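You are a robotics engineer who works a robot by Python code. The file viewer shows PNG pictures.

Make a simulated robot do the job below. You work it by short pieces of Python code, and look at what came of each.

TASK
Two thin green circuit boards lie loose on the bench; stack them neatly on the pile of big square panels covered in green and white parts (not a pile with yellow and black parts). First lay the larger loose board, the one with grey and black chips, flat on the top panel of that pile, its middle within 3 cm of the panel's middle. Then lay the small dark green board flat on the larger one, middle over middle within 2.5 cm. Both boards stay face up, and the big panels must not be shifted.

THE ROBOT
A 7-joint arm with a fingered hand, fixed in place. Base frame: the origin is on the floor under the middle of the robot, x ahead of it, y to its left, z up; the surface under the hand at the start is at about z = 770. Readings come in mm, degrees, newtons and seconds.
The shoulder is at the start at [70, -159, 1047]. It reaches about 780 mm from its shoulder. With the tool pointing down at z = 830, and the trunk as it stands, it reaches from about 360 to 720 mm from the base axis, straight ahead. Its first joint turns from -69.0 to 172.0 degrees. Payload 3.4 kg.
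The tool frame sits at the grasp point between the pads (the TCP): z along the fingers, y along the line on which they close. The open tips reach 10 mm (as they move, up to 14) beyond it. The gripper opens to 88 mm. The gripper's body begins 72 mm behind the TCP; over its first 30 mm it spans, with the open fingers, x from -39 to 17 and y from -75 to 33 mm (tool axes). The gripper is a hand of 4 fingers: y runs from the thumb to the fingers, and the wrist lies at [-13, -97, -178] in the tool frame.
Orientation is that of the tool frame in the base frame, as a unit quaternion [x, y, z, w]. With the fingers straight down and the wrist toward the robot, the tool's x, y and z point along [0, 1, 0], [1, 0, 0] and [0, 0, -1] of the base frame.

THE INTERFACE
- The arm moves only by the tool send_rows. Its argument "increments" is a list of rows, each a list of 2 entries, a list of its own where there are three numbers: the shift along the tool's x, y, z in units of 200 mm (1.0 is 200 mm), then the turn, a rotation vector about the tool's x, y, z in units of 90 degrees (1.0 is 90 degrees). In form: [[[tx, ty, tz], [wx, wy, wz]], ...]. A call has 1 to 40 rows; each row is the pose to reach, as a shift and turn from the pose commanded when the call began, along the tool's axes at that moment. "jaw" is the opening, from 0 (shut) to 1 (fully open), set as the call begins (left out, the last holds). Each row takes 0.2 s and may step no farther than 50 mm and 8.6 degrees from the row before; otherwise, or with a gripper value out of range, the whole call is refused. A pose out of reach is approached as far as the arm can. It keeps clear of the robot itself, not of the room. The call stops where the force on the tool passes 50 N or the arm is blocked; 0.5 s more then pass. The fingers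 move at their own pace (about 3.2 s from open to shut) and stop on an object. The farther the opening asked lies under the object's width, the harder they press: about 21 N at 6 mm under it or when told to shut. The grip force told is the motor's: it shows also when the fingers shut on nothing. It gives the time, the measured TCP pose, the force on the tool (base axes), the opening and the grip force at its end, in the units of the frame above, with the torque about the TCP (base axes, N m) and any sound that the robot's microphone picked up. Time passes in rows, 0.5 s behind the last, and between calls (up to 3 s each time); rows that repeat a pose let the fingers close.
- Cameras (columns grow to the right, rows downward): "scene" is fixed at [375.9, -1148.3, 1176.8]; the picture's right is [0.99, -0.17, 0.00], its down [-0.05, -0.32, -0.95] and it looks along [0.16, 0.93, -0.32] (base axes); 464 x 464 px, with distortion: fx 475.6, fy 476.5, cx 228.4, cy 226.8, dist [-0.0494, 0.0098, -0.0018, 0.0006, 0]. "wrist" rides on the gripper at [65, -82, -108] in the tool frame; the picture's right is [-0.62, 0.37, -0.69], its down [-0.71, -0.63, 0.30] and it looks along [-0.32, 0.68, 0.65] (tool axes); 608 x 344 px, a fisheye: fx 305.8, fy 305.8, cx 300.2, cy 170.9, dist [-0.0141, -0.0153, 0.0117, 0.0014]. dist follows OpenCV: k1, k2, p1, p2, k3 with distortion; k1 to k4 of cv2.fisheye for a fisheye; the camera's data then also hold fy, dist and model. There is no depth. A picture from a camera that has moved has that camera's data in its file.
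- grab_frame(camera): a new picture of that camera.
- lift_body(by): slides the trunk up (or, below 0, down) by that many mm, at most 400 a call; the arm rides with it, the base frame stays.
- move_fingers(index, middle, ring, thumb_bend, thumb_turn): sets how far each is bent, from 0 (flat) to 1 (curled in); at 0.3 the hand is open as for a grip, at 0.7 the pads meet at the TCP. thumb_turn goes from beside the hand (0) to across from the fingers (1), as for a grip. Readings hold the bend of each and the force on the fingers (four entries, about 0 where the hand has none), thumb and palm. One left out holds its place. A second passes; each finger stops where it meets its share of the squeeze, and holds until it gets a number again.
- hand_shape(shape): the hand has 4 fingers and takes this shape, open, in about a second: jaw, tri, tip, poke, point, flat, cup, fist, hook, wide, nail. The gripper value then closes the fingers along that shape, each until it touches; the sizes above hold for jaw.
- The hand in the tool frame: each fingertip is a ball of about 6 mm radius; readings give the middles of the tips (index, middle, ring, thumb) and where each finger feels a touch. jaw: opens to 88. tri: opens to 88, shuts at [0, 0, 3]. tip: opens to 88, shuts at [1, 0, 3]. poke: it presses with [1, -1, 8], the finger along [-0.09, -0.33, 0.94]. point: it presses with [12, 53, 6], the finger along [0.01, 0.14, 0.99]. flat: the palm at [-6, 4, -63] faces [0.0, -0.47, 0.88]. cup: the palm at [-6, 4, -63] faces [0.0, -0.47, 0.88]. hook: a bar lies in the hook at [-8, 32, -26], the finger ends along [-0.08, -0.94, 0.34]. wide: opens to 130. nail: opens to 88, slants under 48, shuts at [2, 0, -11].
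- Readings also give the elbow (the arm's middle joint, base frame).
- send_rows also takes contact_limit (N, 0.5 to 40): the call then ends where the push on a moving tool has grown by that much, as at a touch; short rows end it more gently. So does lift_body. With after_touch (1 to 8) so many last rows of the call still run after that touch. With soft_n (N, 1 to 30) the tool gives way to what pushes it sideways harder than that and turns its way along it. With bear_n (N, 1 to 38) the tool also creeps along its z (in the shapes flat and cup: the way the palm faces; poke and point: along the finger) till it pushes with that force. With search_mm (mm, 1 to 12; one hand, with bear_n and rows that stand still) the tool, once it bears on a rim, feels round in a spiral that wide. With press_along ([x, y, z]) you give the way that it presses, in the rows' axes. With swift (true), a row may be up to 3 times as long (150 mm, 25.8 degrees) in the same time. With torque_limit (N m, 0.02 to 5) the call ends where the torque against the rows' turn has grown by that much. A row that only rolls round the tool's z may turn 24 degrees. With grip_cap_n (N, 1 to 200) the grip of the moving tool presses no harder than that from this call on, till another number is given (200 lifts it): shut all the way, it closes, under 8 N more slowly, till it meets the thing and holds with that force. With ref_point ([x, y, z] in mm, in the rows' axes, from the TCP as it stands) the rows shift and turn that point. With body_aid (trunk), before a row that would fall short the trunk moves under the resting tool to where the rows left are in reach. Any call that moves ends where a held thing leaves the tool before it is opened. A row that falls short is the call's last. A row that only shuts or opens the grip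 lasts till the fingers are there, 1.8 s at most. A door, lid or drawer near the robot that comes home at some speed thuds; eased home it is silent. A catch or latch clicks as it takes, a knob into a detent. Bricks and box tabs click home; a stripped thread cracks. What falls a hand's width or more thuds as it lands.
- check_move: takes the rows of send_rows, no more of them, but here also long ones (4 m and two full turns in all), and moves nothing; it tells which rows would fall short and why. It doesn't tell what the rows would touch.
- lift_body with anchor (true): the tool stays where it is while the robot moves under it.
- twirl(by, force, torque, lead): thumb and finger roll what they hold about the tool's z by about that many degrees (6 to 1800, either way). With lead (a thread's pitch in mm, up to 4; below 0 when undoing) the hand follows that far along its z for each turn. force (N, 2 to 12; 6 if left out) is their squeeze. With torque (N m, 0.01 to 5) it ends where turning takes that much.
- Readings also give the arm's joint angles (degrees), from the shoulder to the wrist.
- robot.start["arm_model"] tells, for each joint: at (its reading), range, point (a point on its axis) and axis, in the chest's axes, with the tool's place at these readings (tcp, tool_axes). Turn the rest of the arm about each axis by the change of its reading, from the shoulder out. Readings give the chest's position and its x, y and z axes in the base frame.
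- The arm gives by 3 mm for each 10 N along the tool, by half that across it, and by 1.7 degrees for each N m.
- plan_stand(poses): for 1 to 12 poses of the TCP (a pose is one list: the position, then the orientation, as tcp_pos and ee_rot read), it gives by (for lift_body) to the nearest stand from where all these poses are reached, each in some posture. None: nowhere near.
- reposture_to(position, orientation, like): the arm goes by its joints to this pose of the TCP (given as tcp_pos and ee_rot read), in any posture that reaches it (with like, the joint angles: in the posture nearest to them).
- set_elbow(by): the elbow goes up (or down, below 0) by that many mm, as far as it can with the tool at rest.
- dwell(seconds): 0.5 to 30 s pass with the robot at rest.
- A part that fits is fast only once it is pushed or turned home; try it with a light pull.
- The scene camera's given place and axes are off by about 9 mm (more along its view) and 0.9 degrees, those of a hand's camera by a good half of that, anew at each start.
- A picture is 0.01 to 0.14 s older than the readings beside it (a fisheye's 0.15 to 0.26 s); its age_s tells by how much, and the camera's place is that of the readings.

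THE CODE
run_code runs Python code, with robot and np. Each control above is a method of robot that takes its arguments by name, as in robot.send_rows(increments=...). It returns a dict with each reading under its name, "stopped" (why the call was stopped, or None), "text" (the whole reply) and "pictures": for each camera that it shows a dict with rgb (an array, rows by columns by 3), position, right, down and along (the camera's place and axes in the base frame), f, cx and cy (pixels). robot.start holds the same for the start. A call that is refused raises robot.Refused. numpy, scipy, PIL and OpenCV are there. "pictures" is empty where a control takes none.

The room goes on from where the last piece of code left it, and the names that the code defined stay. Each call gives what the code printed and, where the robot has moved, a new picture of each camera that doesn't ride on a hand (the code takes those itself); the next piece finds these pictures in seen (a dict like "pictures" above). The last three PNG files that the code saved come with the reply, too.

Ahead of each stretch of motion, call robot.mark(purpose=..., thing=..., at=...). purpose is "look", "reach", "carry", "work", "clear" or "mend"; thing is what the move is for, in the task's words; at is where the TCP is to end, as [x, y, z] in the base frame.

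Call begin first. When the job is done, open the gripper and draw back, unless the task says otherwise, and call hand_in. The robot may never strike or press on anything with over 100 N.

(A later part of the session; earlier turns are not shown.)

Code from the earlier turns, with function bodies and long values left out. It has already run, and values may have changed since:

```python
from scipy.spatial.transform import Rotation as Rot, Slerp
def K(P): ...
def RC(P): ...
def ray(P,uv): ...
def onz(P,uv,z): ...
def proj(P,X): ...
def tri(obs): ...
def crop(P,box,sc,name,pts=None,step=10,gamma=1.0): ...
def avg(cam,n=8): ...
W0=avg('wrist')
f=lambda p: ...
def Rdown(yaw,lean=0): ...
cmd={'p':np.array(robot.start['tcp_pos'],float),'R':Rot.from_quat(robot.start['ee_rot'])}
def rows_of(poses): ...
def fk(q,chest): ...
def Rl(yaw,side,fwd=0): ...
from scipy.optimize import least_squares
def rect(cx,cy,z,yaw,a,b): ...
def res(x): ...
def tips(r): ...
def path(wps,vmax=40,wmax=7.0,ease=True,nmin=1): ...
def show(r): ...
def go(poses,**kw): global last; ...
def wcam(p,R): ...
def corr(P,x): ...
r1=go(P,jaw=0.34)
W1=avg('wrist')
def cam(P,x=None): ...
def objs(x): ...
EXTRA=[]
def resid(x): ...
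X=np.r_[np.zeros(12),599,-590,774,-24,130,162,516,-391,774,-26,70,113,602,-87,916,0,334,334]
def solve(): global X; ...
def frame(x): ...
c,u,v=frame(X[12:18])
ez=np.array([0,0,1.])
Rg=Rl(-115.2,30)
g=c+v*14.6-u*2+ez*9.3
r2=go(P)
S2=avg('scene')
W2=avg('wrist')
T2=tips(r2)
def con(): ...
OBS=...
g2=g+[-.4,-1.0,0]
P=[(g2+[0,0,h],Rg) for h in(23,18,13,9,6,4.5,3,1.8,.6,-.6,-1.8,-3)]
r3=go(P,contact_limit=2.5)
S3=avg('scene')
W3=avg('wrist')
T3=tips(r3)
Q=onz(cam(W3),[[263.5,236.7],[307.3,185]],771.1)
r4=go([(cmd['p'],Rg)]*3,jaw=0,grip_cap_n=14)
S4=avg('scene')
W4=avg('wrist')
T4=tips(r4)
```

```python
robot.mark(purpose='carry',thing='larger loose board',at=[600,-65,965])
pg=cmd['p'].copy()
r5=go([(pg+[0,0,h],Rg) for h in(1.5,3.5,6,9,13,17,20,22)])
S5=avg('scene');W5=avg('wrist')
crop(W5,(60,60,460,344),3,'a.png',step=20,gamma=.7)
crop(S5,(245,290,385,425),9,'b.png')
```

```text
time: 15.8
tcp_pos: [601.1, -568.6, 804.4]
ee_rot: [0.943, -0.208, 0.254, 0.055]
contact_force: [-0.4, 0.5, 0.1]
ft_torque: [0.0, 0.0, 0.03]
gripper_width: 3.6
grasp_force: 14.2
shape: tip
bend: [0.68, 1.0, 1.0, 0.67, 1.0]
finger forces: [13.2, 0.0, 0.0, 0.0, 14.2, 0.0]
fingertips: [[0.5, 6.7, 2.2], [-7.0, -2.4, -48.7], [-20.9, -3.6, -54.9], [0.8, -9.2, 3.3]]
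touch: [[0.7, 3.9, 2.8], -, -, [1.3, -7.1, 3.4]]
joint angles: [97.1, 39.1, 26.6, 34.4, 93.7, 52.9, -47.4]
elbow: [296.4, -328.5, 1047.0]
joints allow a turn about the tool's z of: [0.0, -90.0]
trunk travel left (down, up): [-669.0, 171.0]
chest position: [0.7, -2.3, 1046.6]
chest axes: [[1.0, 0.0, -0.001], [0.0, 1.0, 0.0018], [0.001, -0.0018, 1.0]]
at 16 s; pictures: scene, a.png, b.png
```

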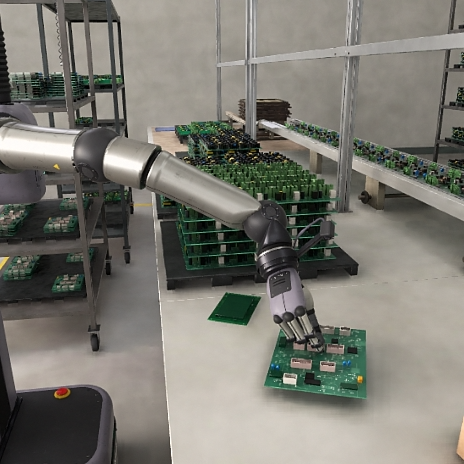

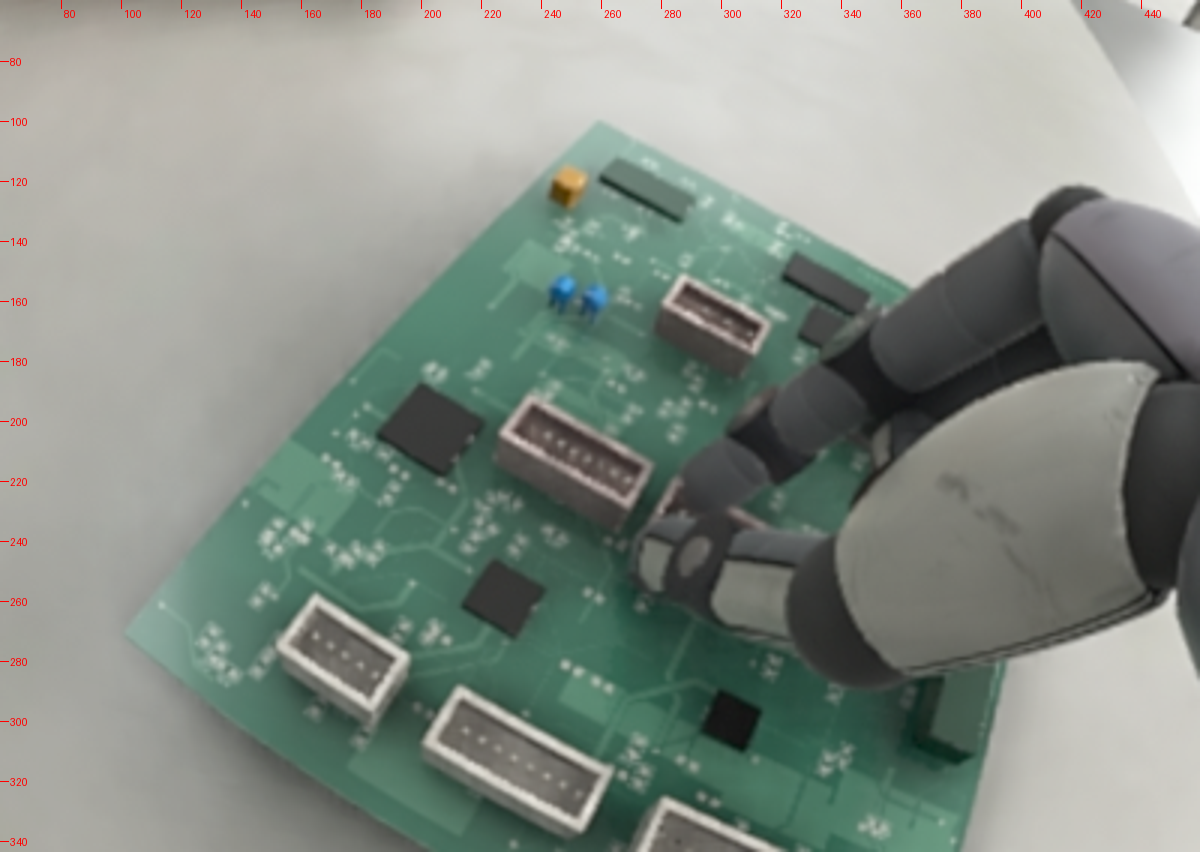

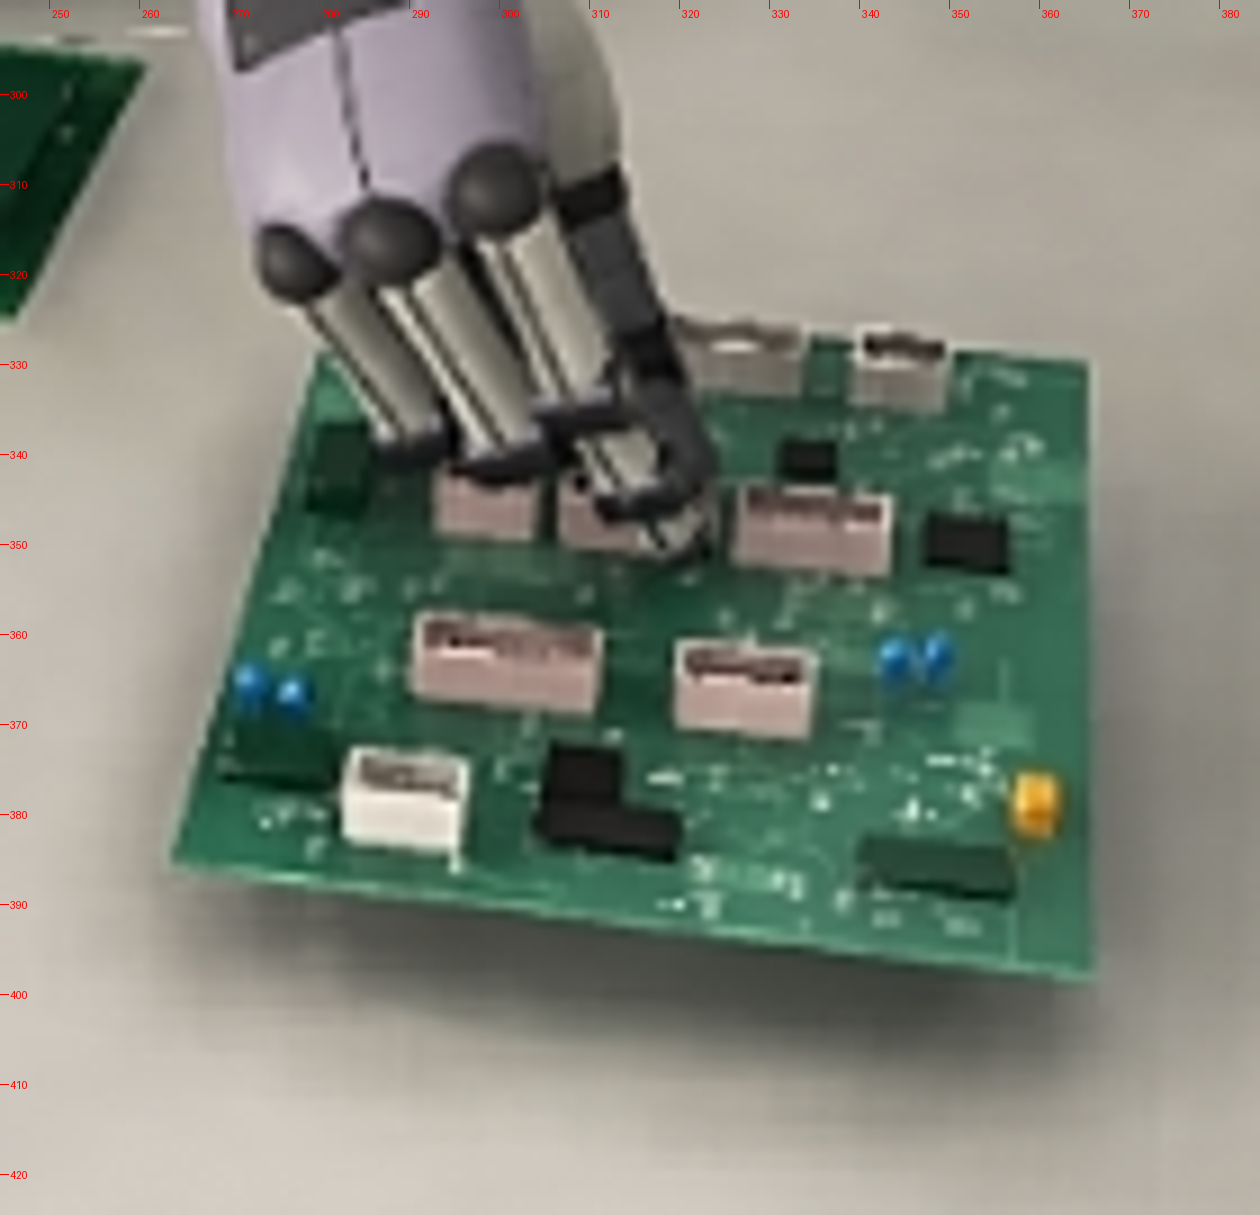

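```python
EXTRA.append(lambda x:(x[14]-771.1)/.7)
def fitpose(obs,a,b,c0,yaw0):
    L=rect(0,0,0,0,a,b)
    def f(x):
        C=Rot.from_euler('xyz',x[3:],degrees=True).apply(L)+x[:3]
        return np.concatenate([proj(cam(P),C[i])[0]-uv for P,i,uv in obs])
    r=least_squares(f,list(c0)+[0,0,yaw0]);print(r.x,r.fun.round(1));return r.x
xb=fitpose([(S5,1,[365.5,329.5]),(S5,2,[366.3,398]),(S5,3,[263.3,385.3]),(W5,1,[100.5,270.3]),(W5,2,[259,99.3])],130.5,161.6,[597,-582,793],-24)
print(xb[:3]-r5['tcp_pos'])
Rp=Rl(-115.2-xb[5],30)
off=(Rp*Rg.inv()).apply(xb[:3]-r5['tcp_pos']);print(off)
pl=np.array([X[24]-off[0],X[25]-off[1],990]);print(pl)
Pc=path([([601,-550,890],Rl(-113,30)),([601,-400,998],Rl(-103,30)),([601,-150,1006],Rp),(pl,Rp)],vmax=30)
print(len(Pc),np.array([p for p,R in Pc]).round().tolist(),robot.check_move(increments=rows_of(Pc))['text'])
```

```text
[ 597.32 -581.96  792.03    2.33   -1.14  -24.47] [-0.7  0.2 -0.9  0.7 -0.2  0.  -0.3  0.1 -0.4 -0.6]
[ -3.78 -13.36 -12.37]
[  2.1  -13.73 -12.37]
[599.21 -64.89 990.  ]
23 [[600.0, -569.0, 814.0], [600.0, -567.0, 835.0], [601.0, -560.0, 864.0], [601.0, -550.0, 889.0], [601.0, -537.0, 911.0], [601.0, -518.0, 934.0], [601.0, -494.0, 955.0], [601.0, -467.0, 974.0], [601.0, -439.0, 988.0], [601.0, -411.0, 997.0], [601.0, -384.0, 999.0], [601.0, -357.0, 1001.0], [601.0, -329.0, 1002.0], [601.0, -299.0, 1003.0], [601.0, -269.0, 1004.0], [601.0, -239.0, 1005.0], [601.0, -209.0, 1006.0], [601.0, -180.0, 1006.0], [601.0, -151.0, 1006.0], [601.0, -122.0, 1003.0], [600.0, -93.0, 997.0], [599.0, -74.0, 992.0], [599.0, -65.0, 990.0]] every row is in reach
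fingertips at the last pose, as now bent (base frame): [[602.0, -70.0, 987.0], [569.0, -61.0, 1028.0], [554.0, -59.0, 1026.0], [602.0, -53.0, 987.0]]
at 16 s; pictures: scene
```

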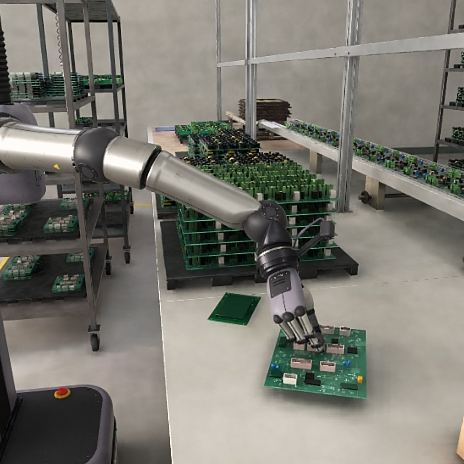

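```python
from scipy.interpolate import PchipInterpolator
def path(wps,vmax=40,wmax=7.0,e=2):
    ps=np.array([cmd['p']]+[np.array(p,float) for p,R in wps]);Rs=Rot.concatenate([cmd['R']]+[R for p,R in wps])
    d=[max(np.linalg.norm(ps[i+1]-ps[i])/vmax,np.degrees((Rs[i].inv()*Rs[i+1]).magnitude())/wmax,1e-3) for i in range(len(wps))]
    t=np.r_[0,np.cumsum(d)];cs=PchipInterpolator(t,ps);sl=Slerp(t,Rs)
    n=int(np.ceil(t[-1]))+e;k=np.arange(1,n+1);w=np.minimum(np.minimum(k,k[::-1])/(e+1),1)
    s=np.minimum(np.cumsum(w)/w.sum()*t[-1],t[-1]);return [(cs(x),sl(x)) for x in s]
Pc=path([([601,-550,890],Rl(-113,30)),([601,-400,998],Rl(-103,30)),([601,-150,1006],Rp),(pl,Rp)],vmax=30,e=4)
r6=go(Pc)
S6=avg('scene');W6=avg('wrist')
crop(W6,(0,0,608,344),2,'a.png',step=20,gamma=.7,pts=proj(cam(W6),objs(X)['pan']))
crop(S6,(165,110,355,230),7,'b.png',pts=proj(cam(S6),tips(r6)))
```

```text
time: 17.6
tcp_pos: [600.6, -517.8, 933.4]
ee_rot: [0.952, -0.166, 0.255, 0.044]
contact_force: [-0.8, -0.1, 0.6]
ft_torque: [-0.02, 0.02, -0.03]
gripper_width: 0.0
grasp_force: 4.4
shape: tip
bend: [0.69, 0.93, 0.95, 0.7, 1.0]
finger forces: [0.0, 0.0, 0.0, 0.0, 0.0, 0.0]
fingertips: [[0.3, 5.4, 4.1], [-7.2, -2.4, -39.2], [-21.6, -5.7, -46.7], [0.2, -6.0, 3.2]]
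joint angles: [126.1, 42.5, 22.0, 59.7, 85.9, 63.8, -46.6]
elbow: [260.6, -337.0, 1149.9]
joints allow a turn about the tool's z of: [30.0, -160.0]
trunk travel left (down, up): [-669.0, 171.0]
chest position: [0.4, -2.1, 1046.6]
chest axes: [[1.0, 0.0, -0.0007], [0.0, 1.0, 0.0016], [0.0007, -0.0016, 1.0]]
heard: thud
stopped in row 8: the held thing left the tool; the commanded pose is now the measured one
at 18 s; pictures: scene, a.png, b.png
```

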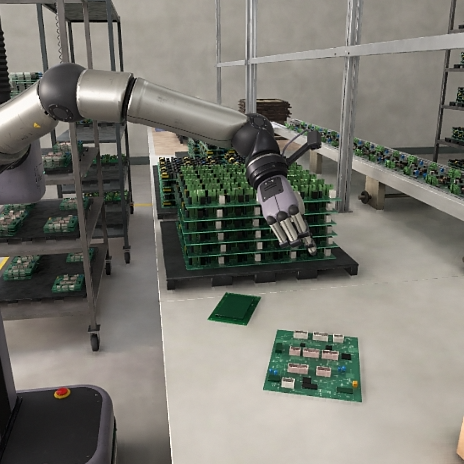

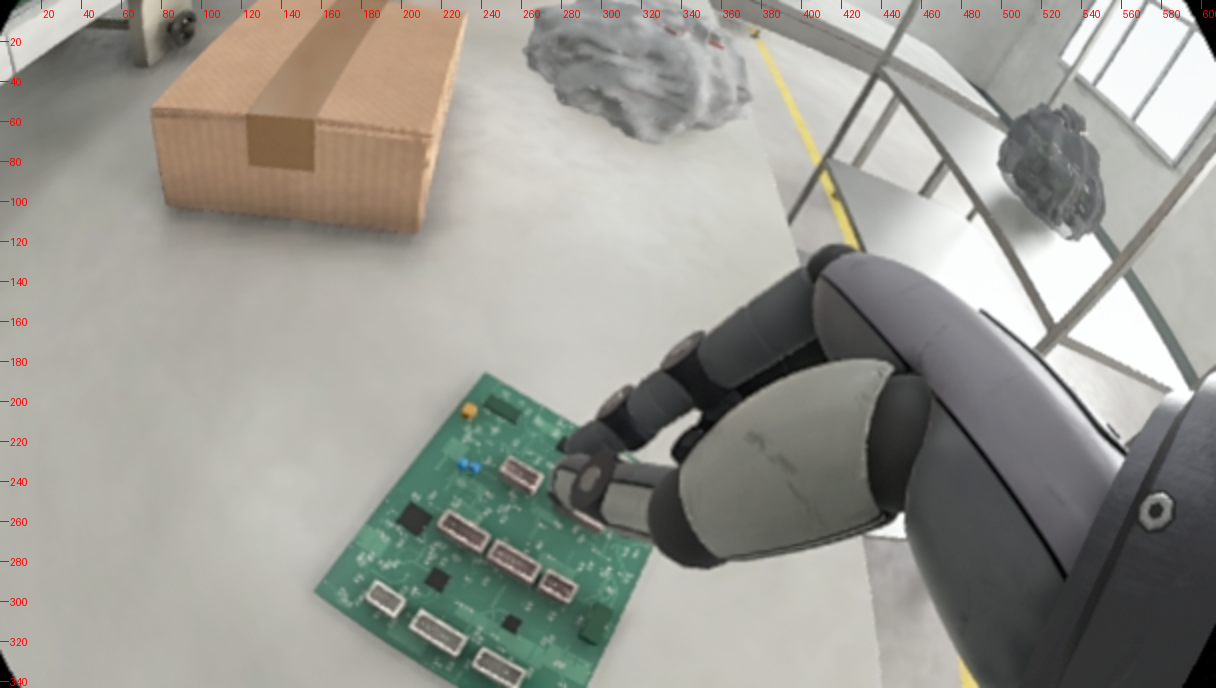

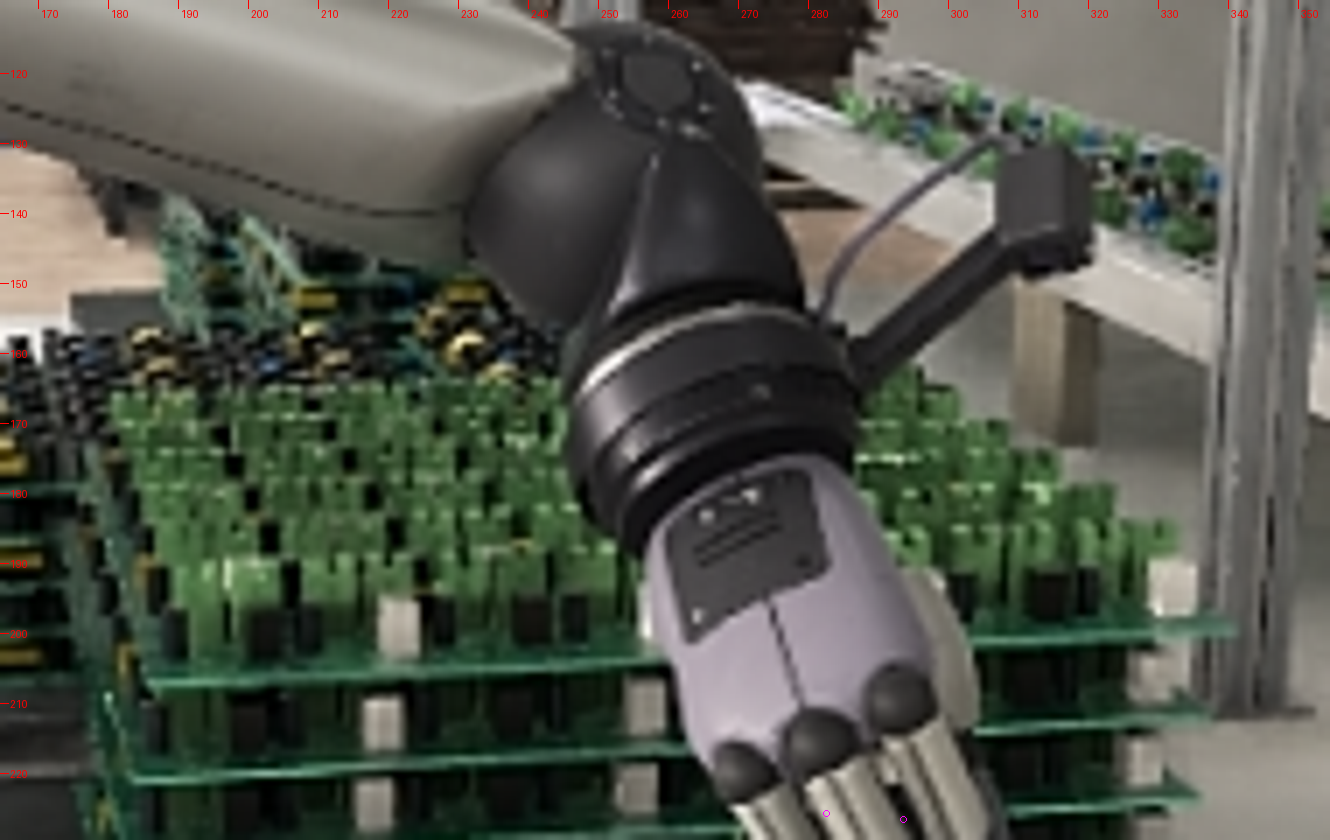

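```python
crop(S6,(255,320,375,415),10,'b.png')
crop(W6,(150,175,340,344),7,'a.png',gamma=.7)
xb=fitpose([(S6,0,[277.3,329.3]),(S6,1,[358,337.5]),(S6,2,[362,402.5]),(S6,3,[262,389.5]),(W6,1,[157,294.5]),(W6,2,[242.7,185.3])],130.5,161.6,[597,-582,771],-24)
c,u,v=frame([xb[0],xb[1],771.1,xb[5]])
for side in(14,16,18,20,22,24,26):
    g=c+v*14.6+ez*(-2)+u*3
    R=Rl(xb[5]-90,side);wr=g+R.apply([-13,-97,-178])
    print(side,wr,np.linalg.norm((wr-[70,-159,1047])[:2]),np.linalg.norm((wr-[70,-159,1047])))
```

```text
[ 598.38 -563.69  769.28    0.12    0.45  -22.17] [-0.5  0.1 -1.   0.4 -0.9 -0.2  0.5 -0.  -0.5 -0.8 -0.6  0. ]
14 [ 591.71 -440.46  938.67] 592.7877004862096 602.605306067043
16 [ 586.26 -438.24  936.62] 586.9383457526168 597.2269919854925
18 [ 580.88 -436.05  934.37] 581.1642361044027 591.9773621012127
20 [ 575.57 -433.89  931.92] 575.4723988631739 586.8663499843163
22 [ 570.35 -431.76  929.27] 569.8697580702963 581.9039156976144
24 [ 565.22 -429.67  926.42] 564.363125966626 577.1000144355966
26 [ 560.18 -427.62  923.39] 558.9591946274138 572.464562091006
at 18 s; pictures: b.png, a.png
```

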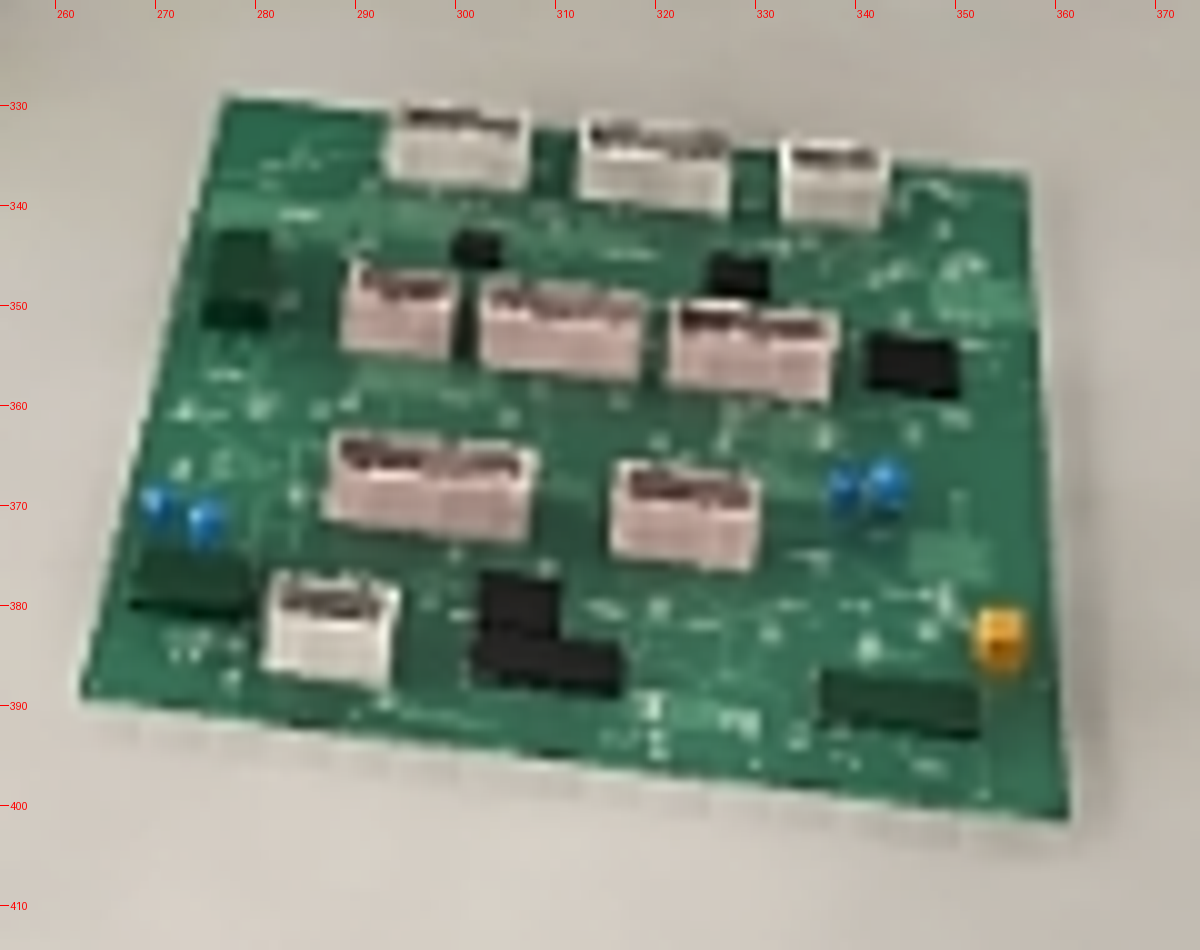

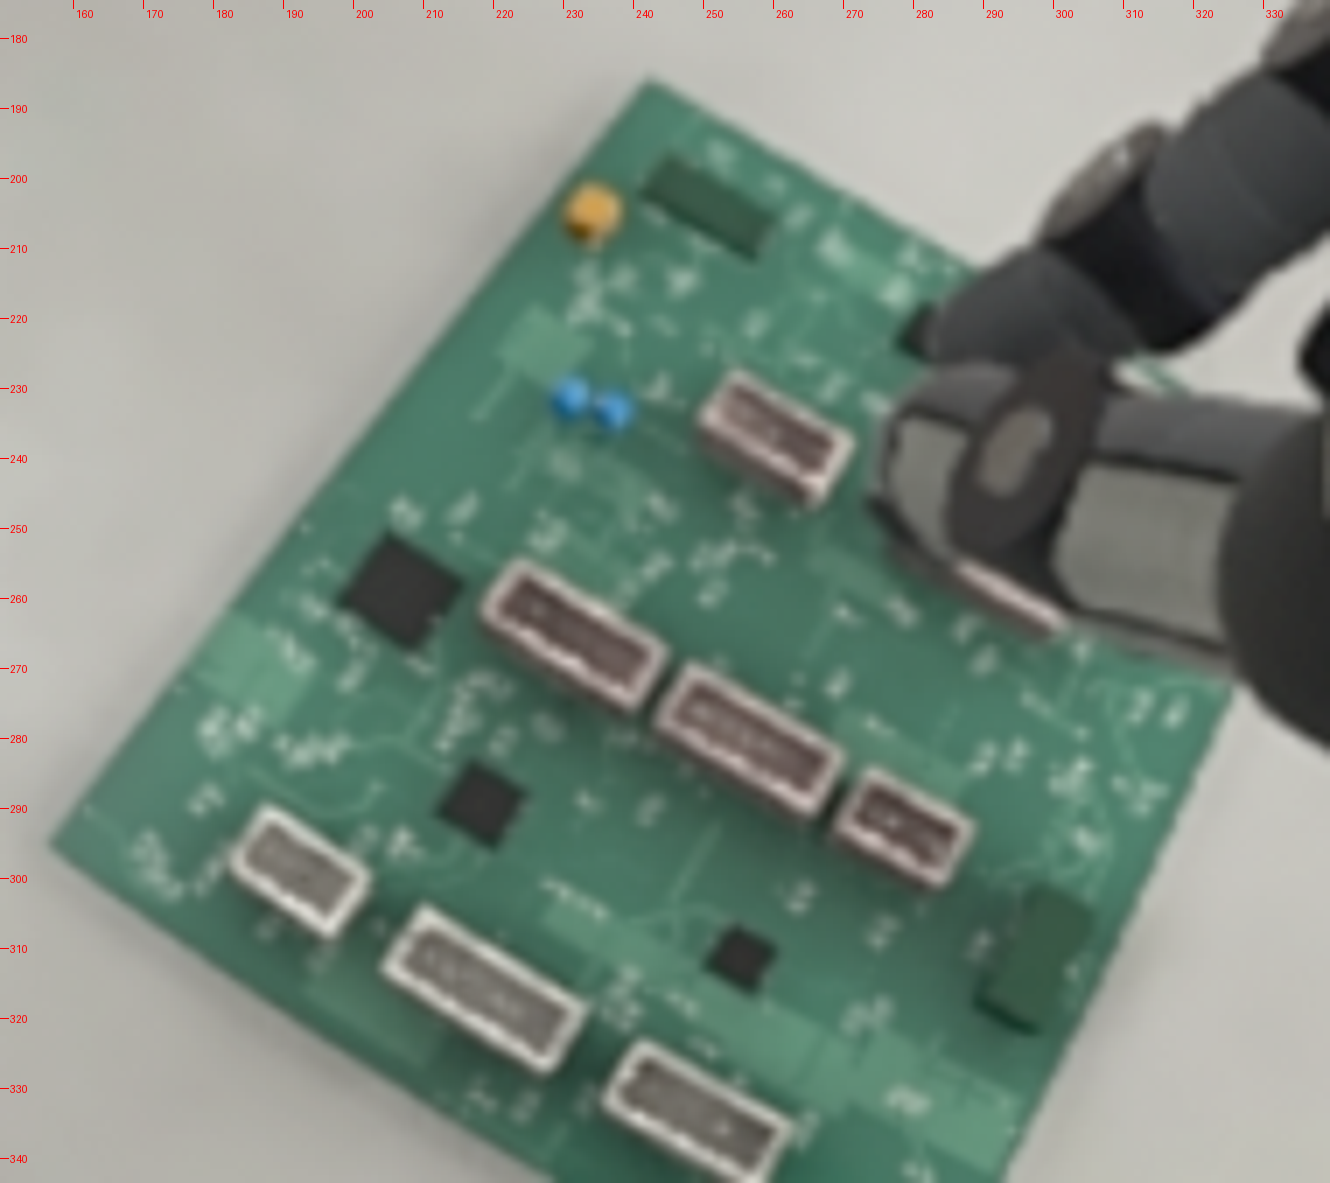

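```python
xb=fitpose([(S6,0,[276.7,329]),(S6,1,[357.2,337]),(S6,2,[361.7,401.7]),(S6,3,[262.2,389.2]),(W6,1,[156.5,295]),(W6,2,[242.3,185.3])],130.5,161.6,[597,-582,771],-24)
Q=onz(cam(W6),[[248.3,268.7],[270.3,282.7],[265.5,291.3],[243,277]],779);print(Q,Q.mean(0),np.linalg.norm(Q-np.roll(Q,-1,0),axis=1))
c,u,v=frame([xb[0],xb[1],771.1,xb[5]]);print((Q-c)@u,(Q-c)@v)
gc=c+v*14.6-u*1.0
robot.mark(purpose='mend',thing='larger loose board',at=gc.round().tolist())
r=robot.hand_shape(shape='nail');print(r['fingertips'],r['bend'])
r=robot.lift_body(by=-90);print(r['text'])
cmd['p']=np.array(r['tcp_pos'],float);cmd['R']=Rot.from_quat(r['ee_rot'])
for side in(18,19,20,21,22,24):
    R=Rl(xb[5]-90+1,side);g=gc+ez*4-R.apply([2,0,-11])
    print(side,g,robot.check_move(increments=rows_of([(g+[0,0,30],R),(g,R)]))['text'].split('\n')[0])
```

```text
[ 598.34 -563.05  769.77    0.14    0.26  -21.97] [-0.2  0.1 -0.5  0.2 -0.6 -0.2  0.3 -0.  -0.1 -0.5 -0.5  0.1]
[[ 606.94 -556.64  779.  ]
 [ 584.01 -546.16  779.  ]
 [ 587.79 -536.45  779.  ]
 [ 610.88 -546.93  779.  ]] [ 597.4  -546.55  779.  ] [25.22 10.42 25.36 10.48]
[  5.58 -19.62 -19.74   5.59] [ 9.16 10.3  20.73 19.64]
[[-0.1, 46.6, 3.0], [-7.2, -2.4, -39.2], [-21.6, -5.7, -46.7], [0.1, -47.6, 1.9]] [0.32, 0.93, 0.95, 0.34, 0.98]
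time: 20.1
tcp_pos: [601.3, -517.2, 845.3]
ee_rot: [0.952, -0.166, 0.255, 0.044]
contact_force: [-0.3, -0.6, -0.2]
ft_torque: [0.0, 0.01, 0.02]
gripper_width: 77.3
grasp_force: 0.2
shape: nail
bend: [0.31, 0.93, 0.95, 0.33, 0.97]
finger forces: [0.0, 0.0, 0.1, 0.0, 0.0, 0.0]
fingertips: [[-0.5, 48.7, 1.9], [-7.2, -2.4, -39.2], [-21.1, -6.2, -46.1], [-0.2, -49.8, 0.5]]
joint angles: [126.2, 42.6, 22.1, 59.8, 85.9, 63.8, -46.7]
elbow: [256.8, -341.1, 1061.2]
trunk travel left (down, up): [-579.0, 261.0]
chest position: [0.9, -1.7, 955.8]
chest axes: [[1.0, 0.0, -0.0008], [0.0, 1.0, 0.0017], [0.0008, -0.0017, 1.0]]
18 [ 604.28 -549.68  764.02] every row is in reach
19 [ 604.46 -549.74  764.05] every row is in reach
20 [ 604.64 -549.81  764.08] every row is in reach
21 [ 604.82 -549.88  764.11] every row is in reach
22 [ 605.   -549.95  764.15] every row is in reach
24 [ 605.35 -550.09  764.24] every row is in reach
at 20 s; pictures: scene
```

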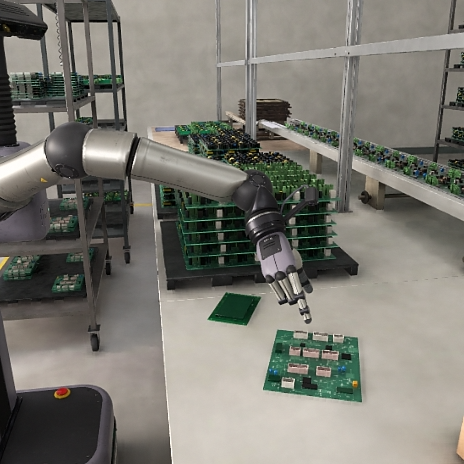

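```python
for e in(2,6,10,15,20,30):
    q=np.array(r3['joint angles']);q[3]=e;t,R,pts=fk(q,np.zeros(3));print(e,np.linalg.norm(pts[5]-pts[1]).round(1),end='; ')
Rg=Rl(-111,19);g=gc+ez*4-Rg.apply([2,0,-11])
print(np.linalg.norm(g+Rg.apply([-13,-97,-178])-[70,-160,956]))
P=path([(g+[0,0,30],Rg)],vmax=14,wmax=3,e=2)
P+=[P[-1]]*2
r7=go(P,jaw=22/88)
S7=avg('scene');W7=avg('wrist');T7=tips(r7);print(T7)
crop(W7,(180,140,420,330),6,'a.png',pts=proj(cam(W7),np.r_[T7,Q]),step=20,gamma=.7)
crop(S7,(265,290,365,380),12,'b.png',pts=proj(cam(S7),np.r_[T7,Q]),gamma=.7)
```

```text
2 572.9; 6 574.2; 10 574.8; 15 574.5; 20 573.2; 30 567.3; 574.0352759372075
time: 24.3
tcp_pos: [603.7, -549.4, 793.5]
ee_rot: [0.97, -0.179, 0.164, 0.031]
contact_force: [-0.3, -0.1, -0.4]
mean force: [0.29, -0.16, 0.3]
ft_torque: [0.0, 0.01, 0.02]
gripper_width: 22.4
grasp_force: 0.0
shape: nail
bend: [0.71, 0.93, 0.95, 0.5, 1.0]
finger forces: [0.0, 0.0, 0.1, 0.1, 0.0, 0.1]
fingertips: [[1.9, 17.6, -10.8], [-7.2, -2.4, -39.2], [-21.1, -6.2, -46.1], [1.5, -18.7, -11.4]]
joint angles: [100.9, 35.0, 32.3, 21.9, 101.1, 67.6, -73.3]
elbow: [308.5, -307.5, 977.2]
joints allow a turn about the tool's z of: [0.0, -80.0]
trunk travel left (down, up): [-579.0, 261.0]
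chest position: [1.0, -1.6, 956.0]
chest axes: [[1.0, 0.0, -0.001], [0.0, 1.0, 0.0017], [0.001, -0.0017, 1.0]]
[[ 595.78 -565.2   804.35]
 [ 586.18 -540.08  828.15]
 [ 573.16 -531.03  830.08]
 [ 608.2  -531.08  804.73]]
at 24 s; pictures: scene, a.png, b.png
```

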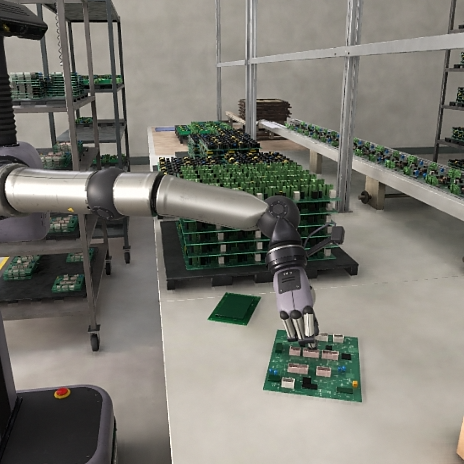

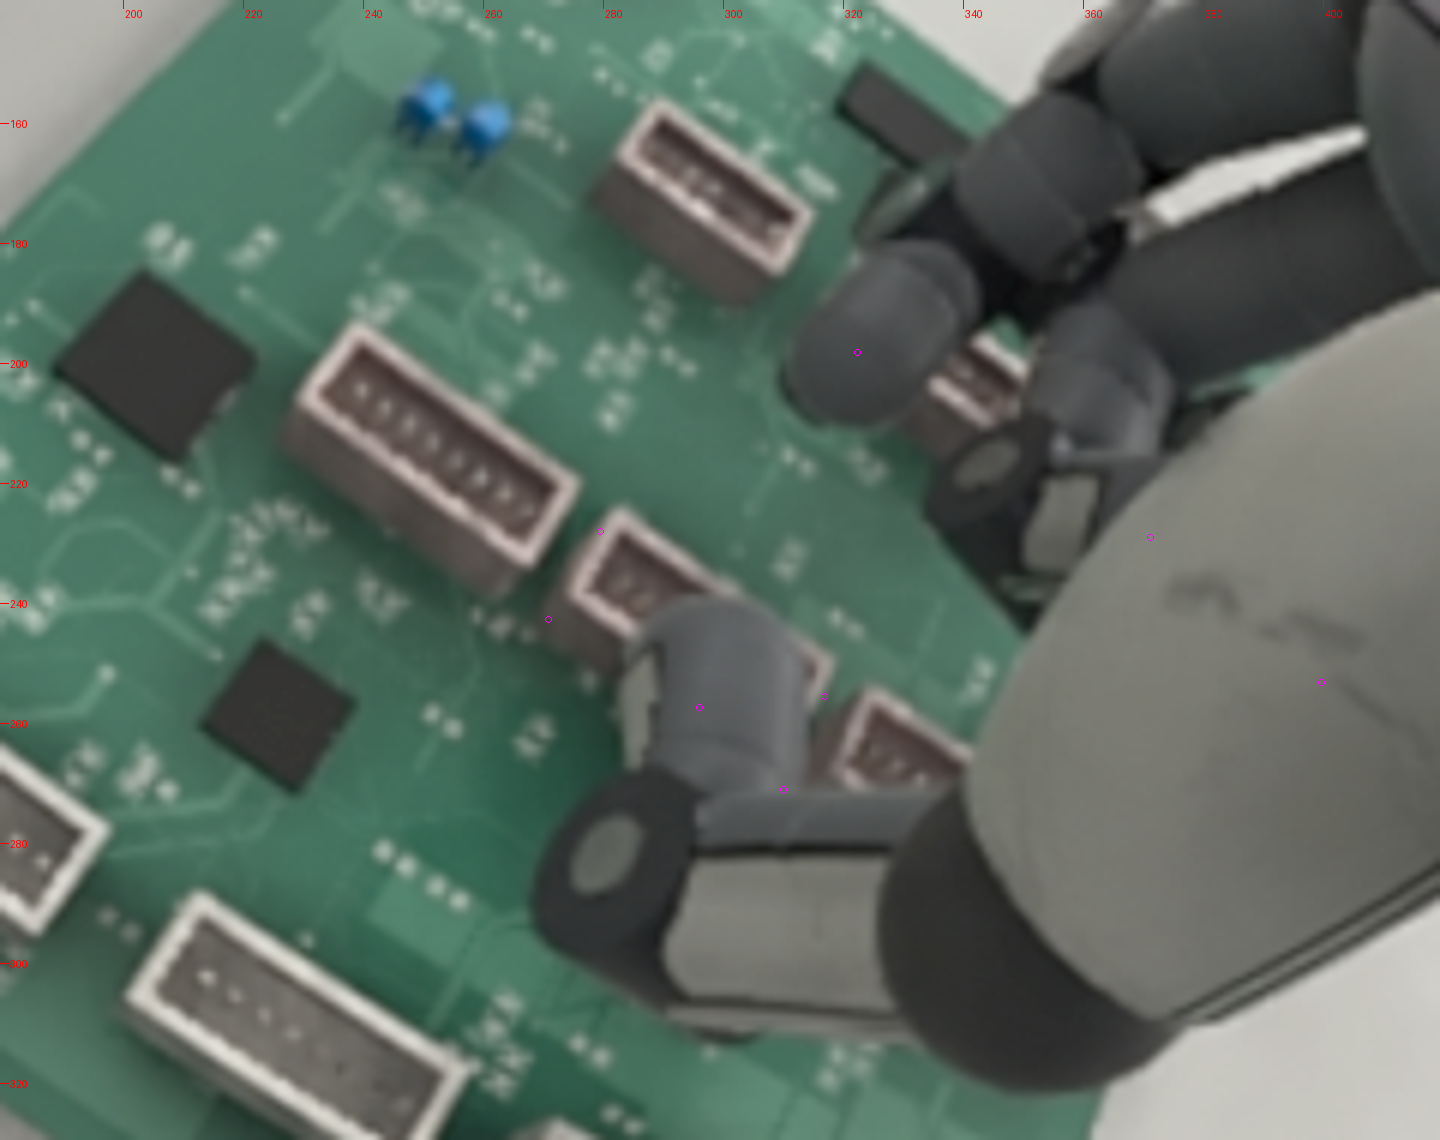

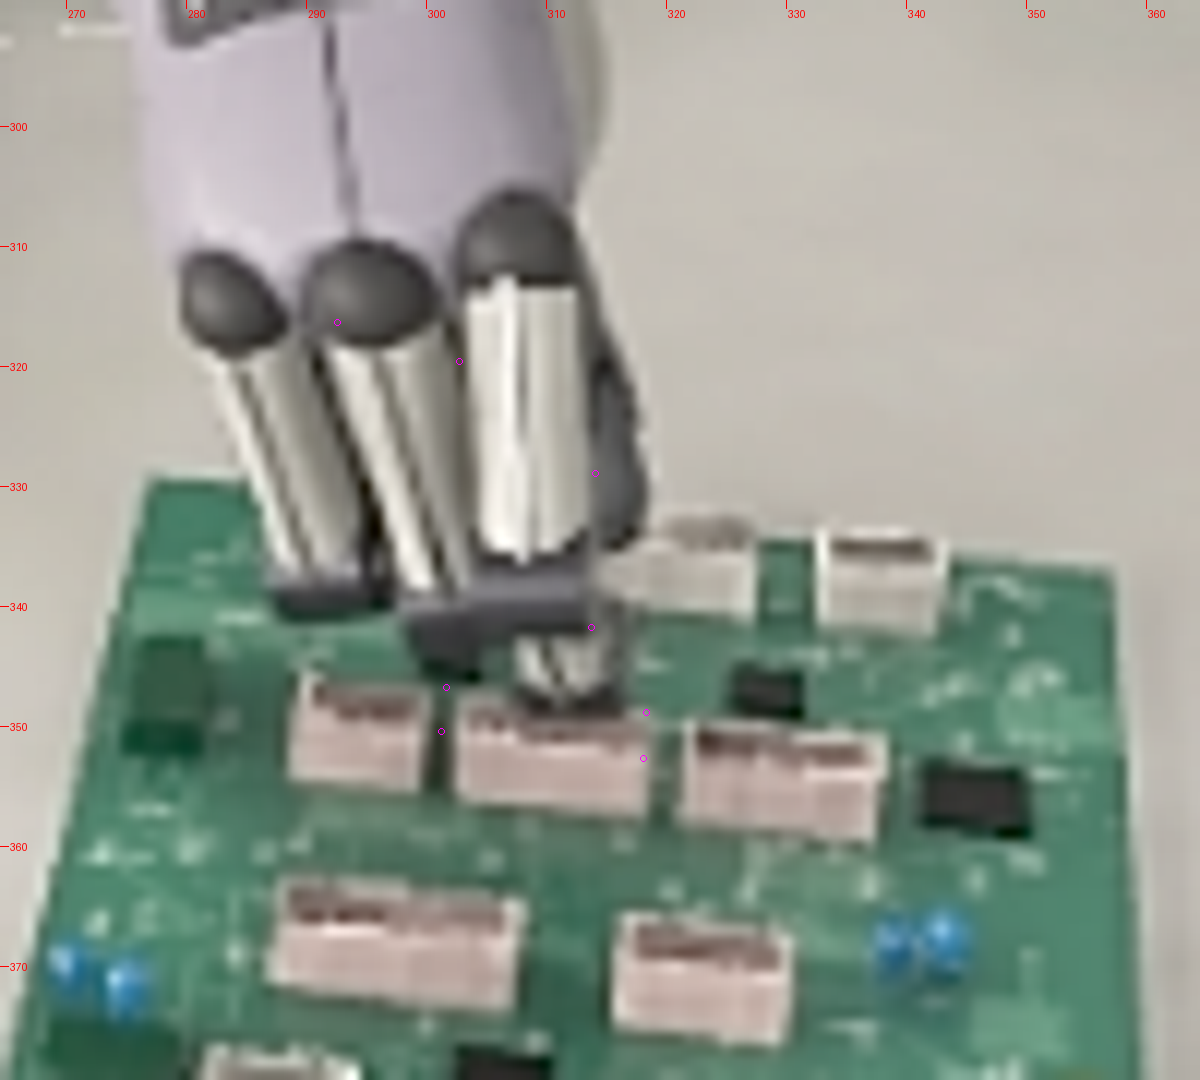

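```python
for obs in([(W6,[248.3,268.7]),(W7,[282.7,223.3]),(S6,[319,352])],[(W6,[270.3,282.7]),(W7,[318.7,249.3]),(S6,[302.3,349.8])],[(W6,[243,277]),(W7,[273,235.7]),(S6,[319,348.8])]):
    print(tri([(cam(P),np.array(uv)) for P,uv in obs]))
for z in(779,780,781):
    Q7=onz(cam(W7),[[282.7,223.3],[318.7,249.3],[273,235.7]],z);m=(T7[0]+T7[3])/2
    print(z,(Q7-m)@u,(Q7-m)@v)
for P,r in((W0,robot.start),(W1,r1),(W2,r2),(W3,r3),(W4,r4),(W5,r5),(W6,r6),(W7,r7)):
    R=Rot.from_quat(r['ee_rot']);print(R.inv().apply(P['position']-r['tcp_pos']),R.inv().apply(P['along'])*100,R.inv().apply(P['right'])*100)
Qb=onz(cam(W7),[[260.7,239.7],[302.7,191.5],[225.3,212.3]],771.1)
for q,uv in zip(Qb,([267.3,234.3],[309.3,185.5],[228.5,206])):
    hs=np.arange(5,16,.25);print(hs[np.argmin([np.linalg.norm(proj(cam(W7),q+ez*h)[0]-uv) for h in hs])])
```

```text
(array([ 607.13, -557.38,  781.08]), [array([ 0.2, -1.5]), array([-1.8,  1.9]), array([-0.5, -0.3])])
(array([ 584.65, -547.27,  781.16]), [array([-0.1, -1.8]), array([-0.8,  2.9]), array([-0.3, -0.2])])
(array([ 611.  , -548.46,  780.41]), [array([ 0.3, -1.9]), array([-1. ,  3.4]), array([-0.1, -0.2])])
779 [  7.6  -16.88   8.71] [-9.7  -8.98  0.17]
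780 [  7.75 -16.54   8.86] [-9.02 -8.31  0.77]
781 [  7.91 -16.21   9.  ] [-8.35 -7.64  1.37]
[  66.1   -82.1  -107.71] [-32.45  68.28  65.47] [-61.92  36.99 -69.27]
[  64.58  -82.48 -108.16] [-32.61  68.34  65.31] [-61.96  36.73 -69.37]
[  64.67  -81.83 -109.81] [-32.4   68.4   65.36] [-62.05  36.79 -69.26]
[  65.94  -84.29 -108.2 ] [-32.52  68.49  65.19] [-61.81  36.78 -69.48]
[  66.15  -84.23 -108.26] [-32.6   68.42  65.23] [-61.79  36.8  -69.49]
[  64.56  -82.23 -106.53] [-32.69  68.31  65.31] [-61.88  36.76 -69.43]
[  64.95  -82.85 -107.45] [-32.39  68.46  65.3 ] [-62.    36.78 -69.3 ]
[  65.4   -81.53 -107.59] [-32.47  68.46  65.27] [-61.87  36.83 -69.41]
8.75
8.0
7.25
at 24 s; pictures: none, as the robot has not moved
```

```python
g2=g-v*2.3+u*.3
Rg=Rl(-111.5,20)
P=[(g2+[0,0,h],Rg) for h in(26,21,16,12,9,7,5.5,4.2,3,2,1,0,-1,-2)]
print(robot.check_move(increments=rows_of(P))['text'])
r8=go(P,contact_limit=2.5)
S8=avg('scene');W8=avg('wrist');T8=tips(r8);print(T8)
def touch(r): return [None if t is None or isinstance(t,str) else (Rot.from_quat(r['ee_rot']).apply(t)+r['tcp_pos']).round(1) for t in (r.get('touch') or [])]
try: print(touch(r8))
except Exception as e: print(r8.get('touch'))
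crop(W8,(200,130,420,320),6,'a.png',step=20,gamma=.7)
crop(S8,(265,305,365,395),12,'b.png',gamma=.7)
```

```text
every row is in reach
fingertips at the last pose, as now bent (base frame): [[596.0, -567.0, 771.0], [586.0, -542.0, 795.0], [573.0, -533.0, 796.0], [608.0, -534.0, 771.0]]
time: 26.9
tcp_pos: [603.4, -551.8, 767.7]
ee_rot: [0.968, -0.182, 0.172, 0.032]
contact_force: [0.3, 0.2, 2.1]
ft_torque: [0.09, 0.02, -0.01]
gripper_width: 22.4
grasp_force: 0.1
shape: nail
bend: [0.71, 0.93, 0.95, 0.5, 1.0]
finger forces: [0.0, 0.1, 0.0, 0.0, 2.0, 0.0]
fingertips: [[1.9, 17.6, -10.8], [-7.2, -2.4, -39.2], [-21.0, -6.2, -47.2], [1.6, -18.3, -10.3]]
touch: [-, -, -, [-2.4, -15.0, -5.2]]
joint angles: [98.4, 35.6, 32.4, 22.9, 100.8, 64.9, -70.2]
elbow: [306.0, -309.6, 967.4]
joints allow a turn about the tool's z of: [0.0, -130.0]
trunk travel left (down, up): [-579.0, 261.0]
chest position: [0.7, -1.2, 956.0]
chest axes: [[1.0, 0.0, -0.0006], [0.0, 1.0, 0.0013], [0.0006, -0.0013, 1.0]]
stopped in row 11: the force on the tool changed by as much as was asked; the commanded pose now lies on the row's line, as far along as the tool got
[[ 595.2  -567.5   778.48]
 [ 585.39 -542.23  802.02]
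 [ 572.13 -532.99  804.78]
 [ 608.14 -534.01  777.93]]
[None, None, None, array([ 605.1, -536.4,  771.8])]
at 27 s; pictures: scene, a.png, b.png
```

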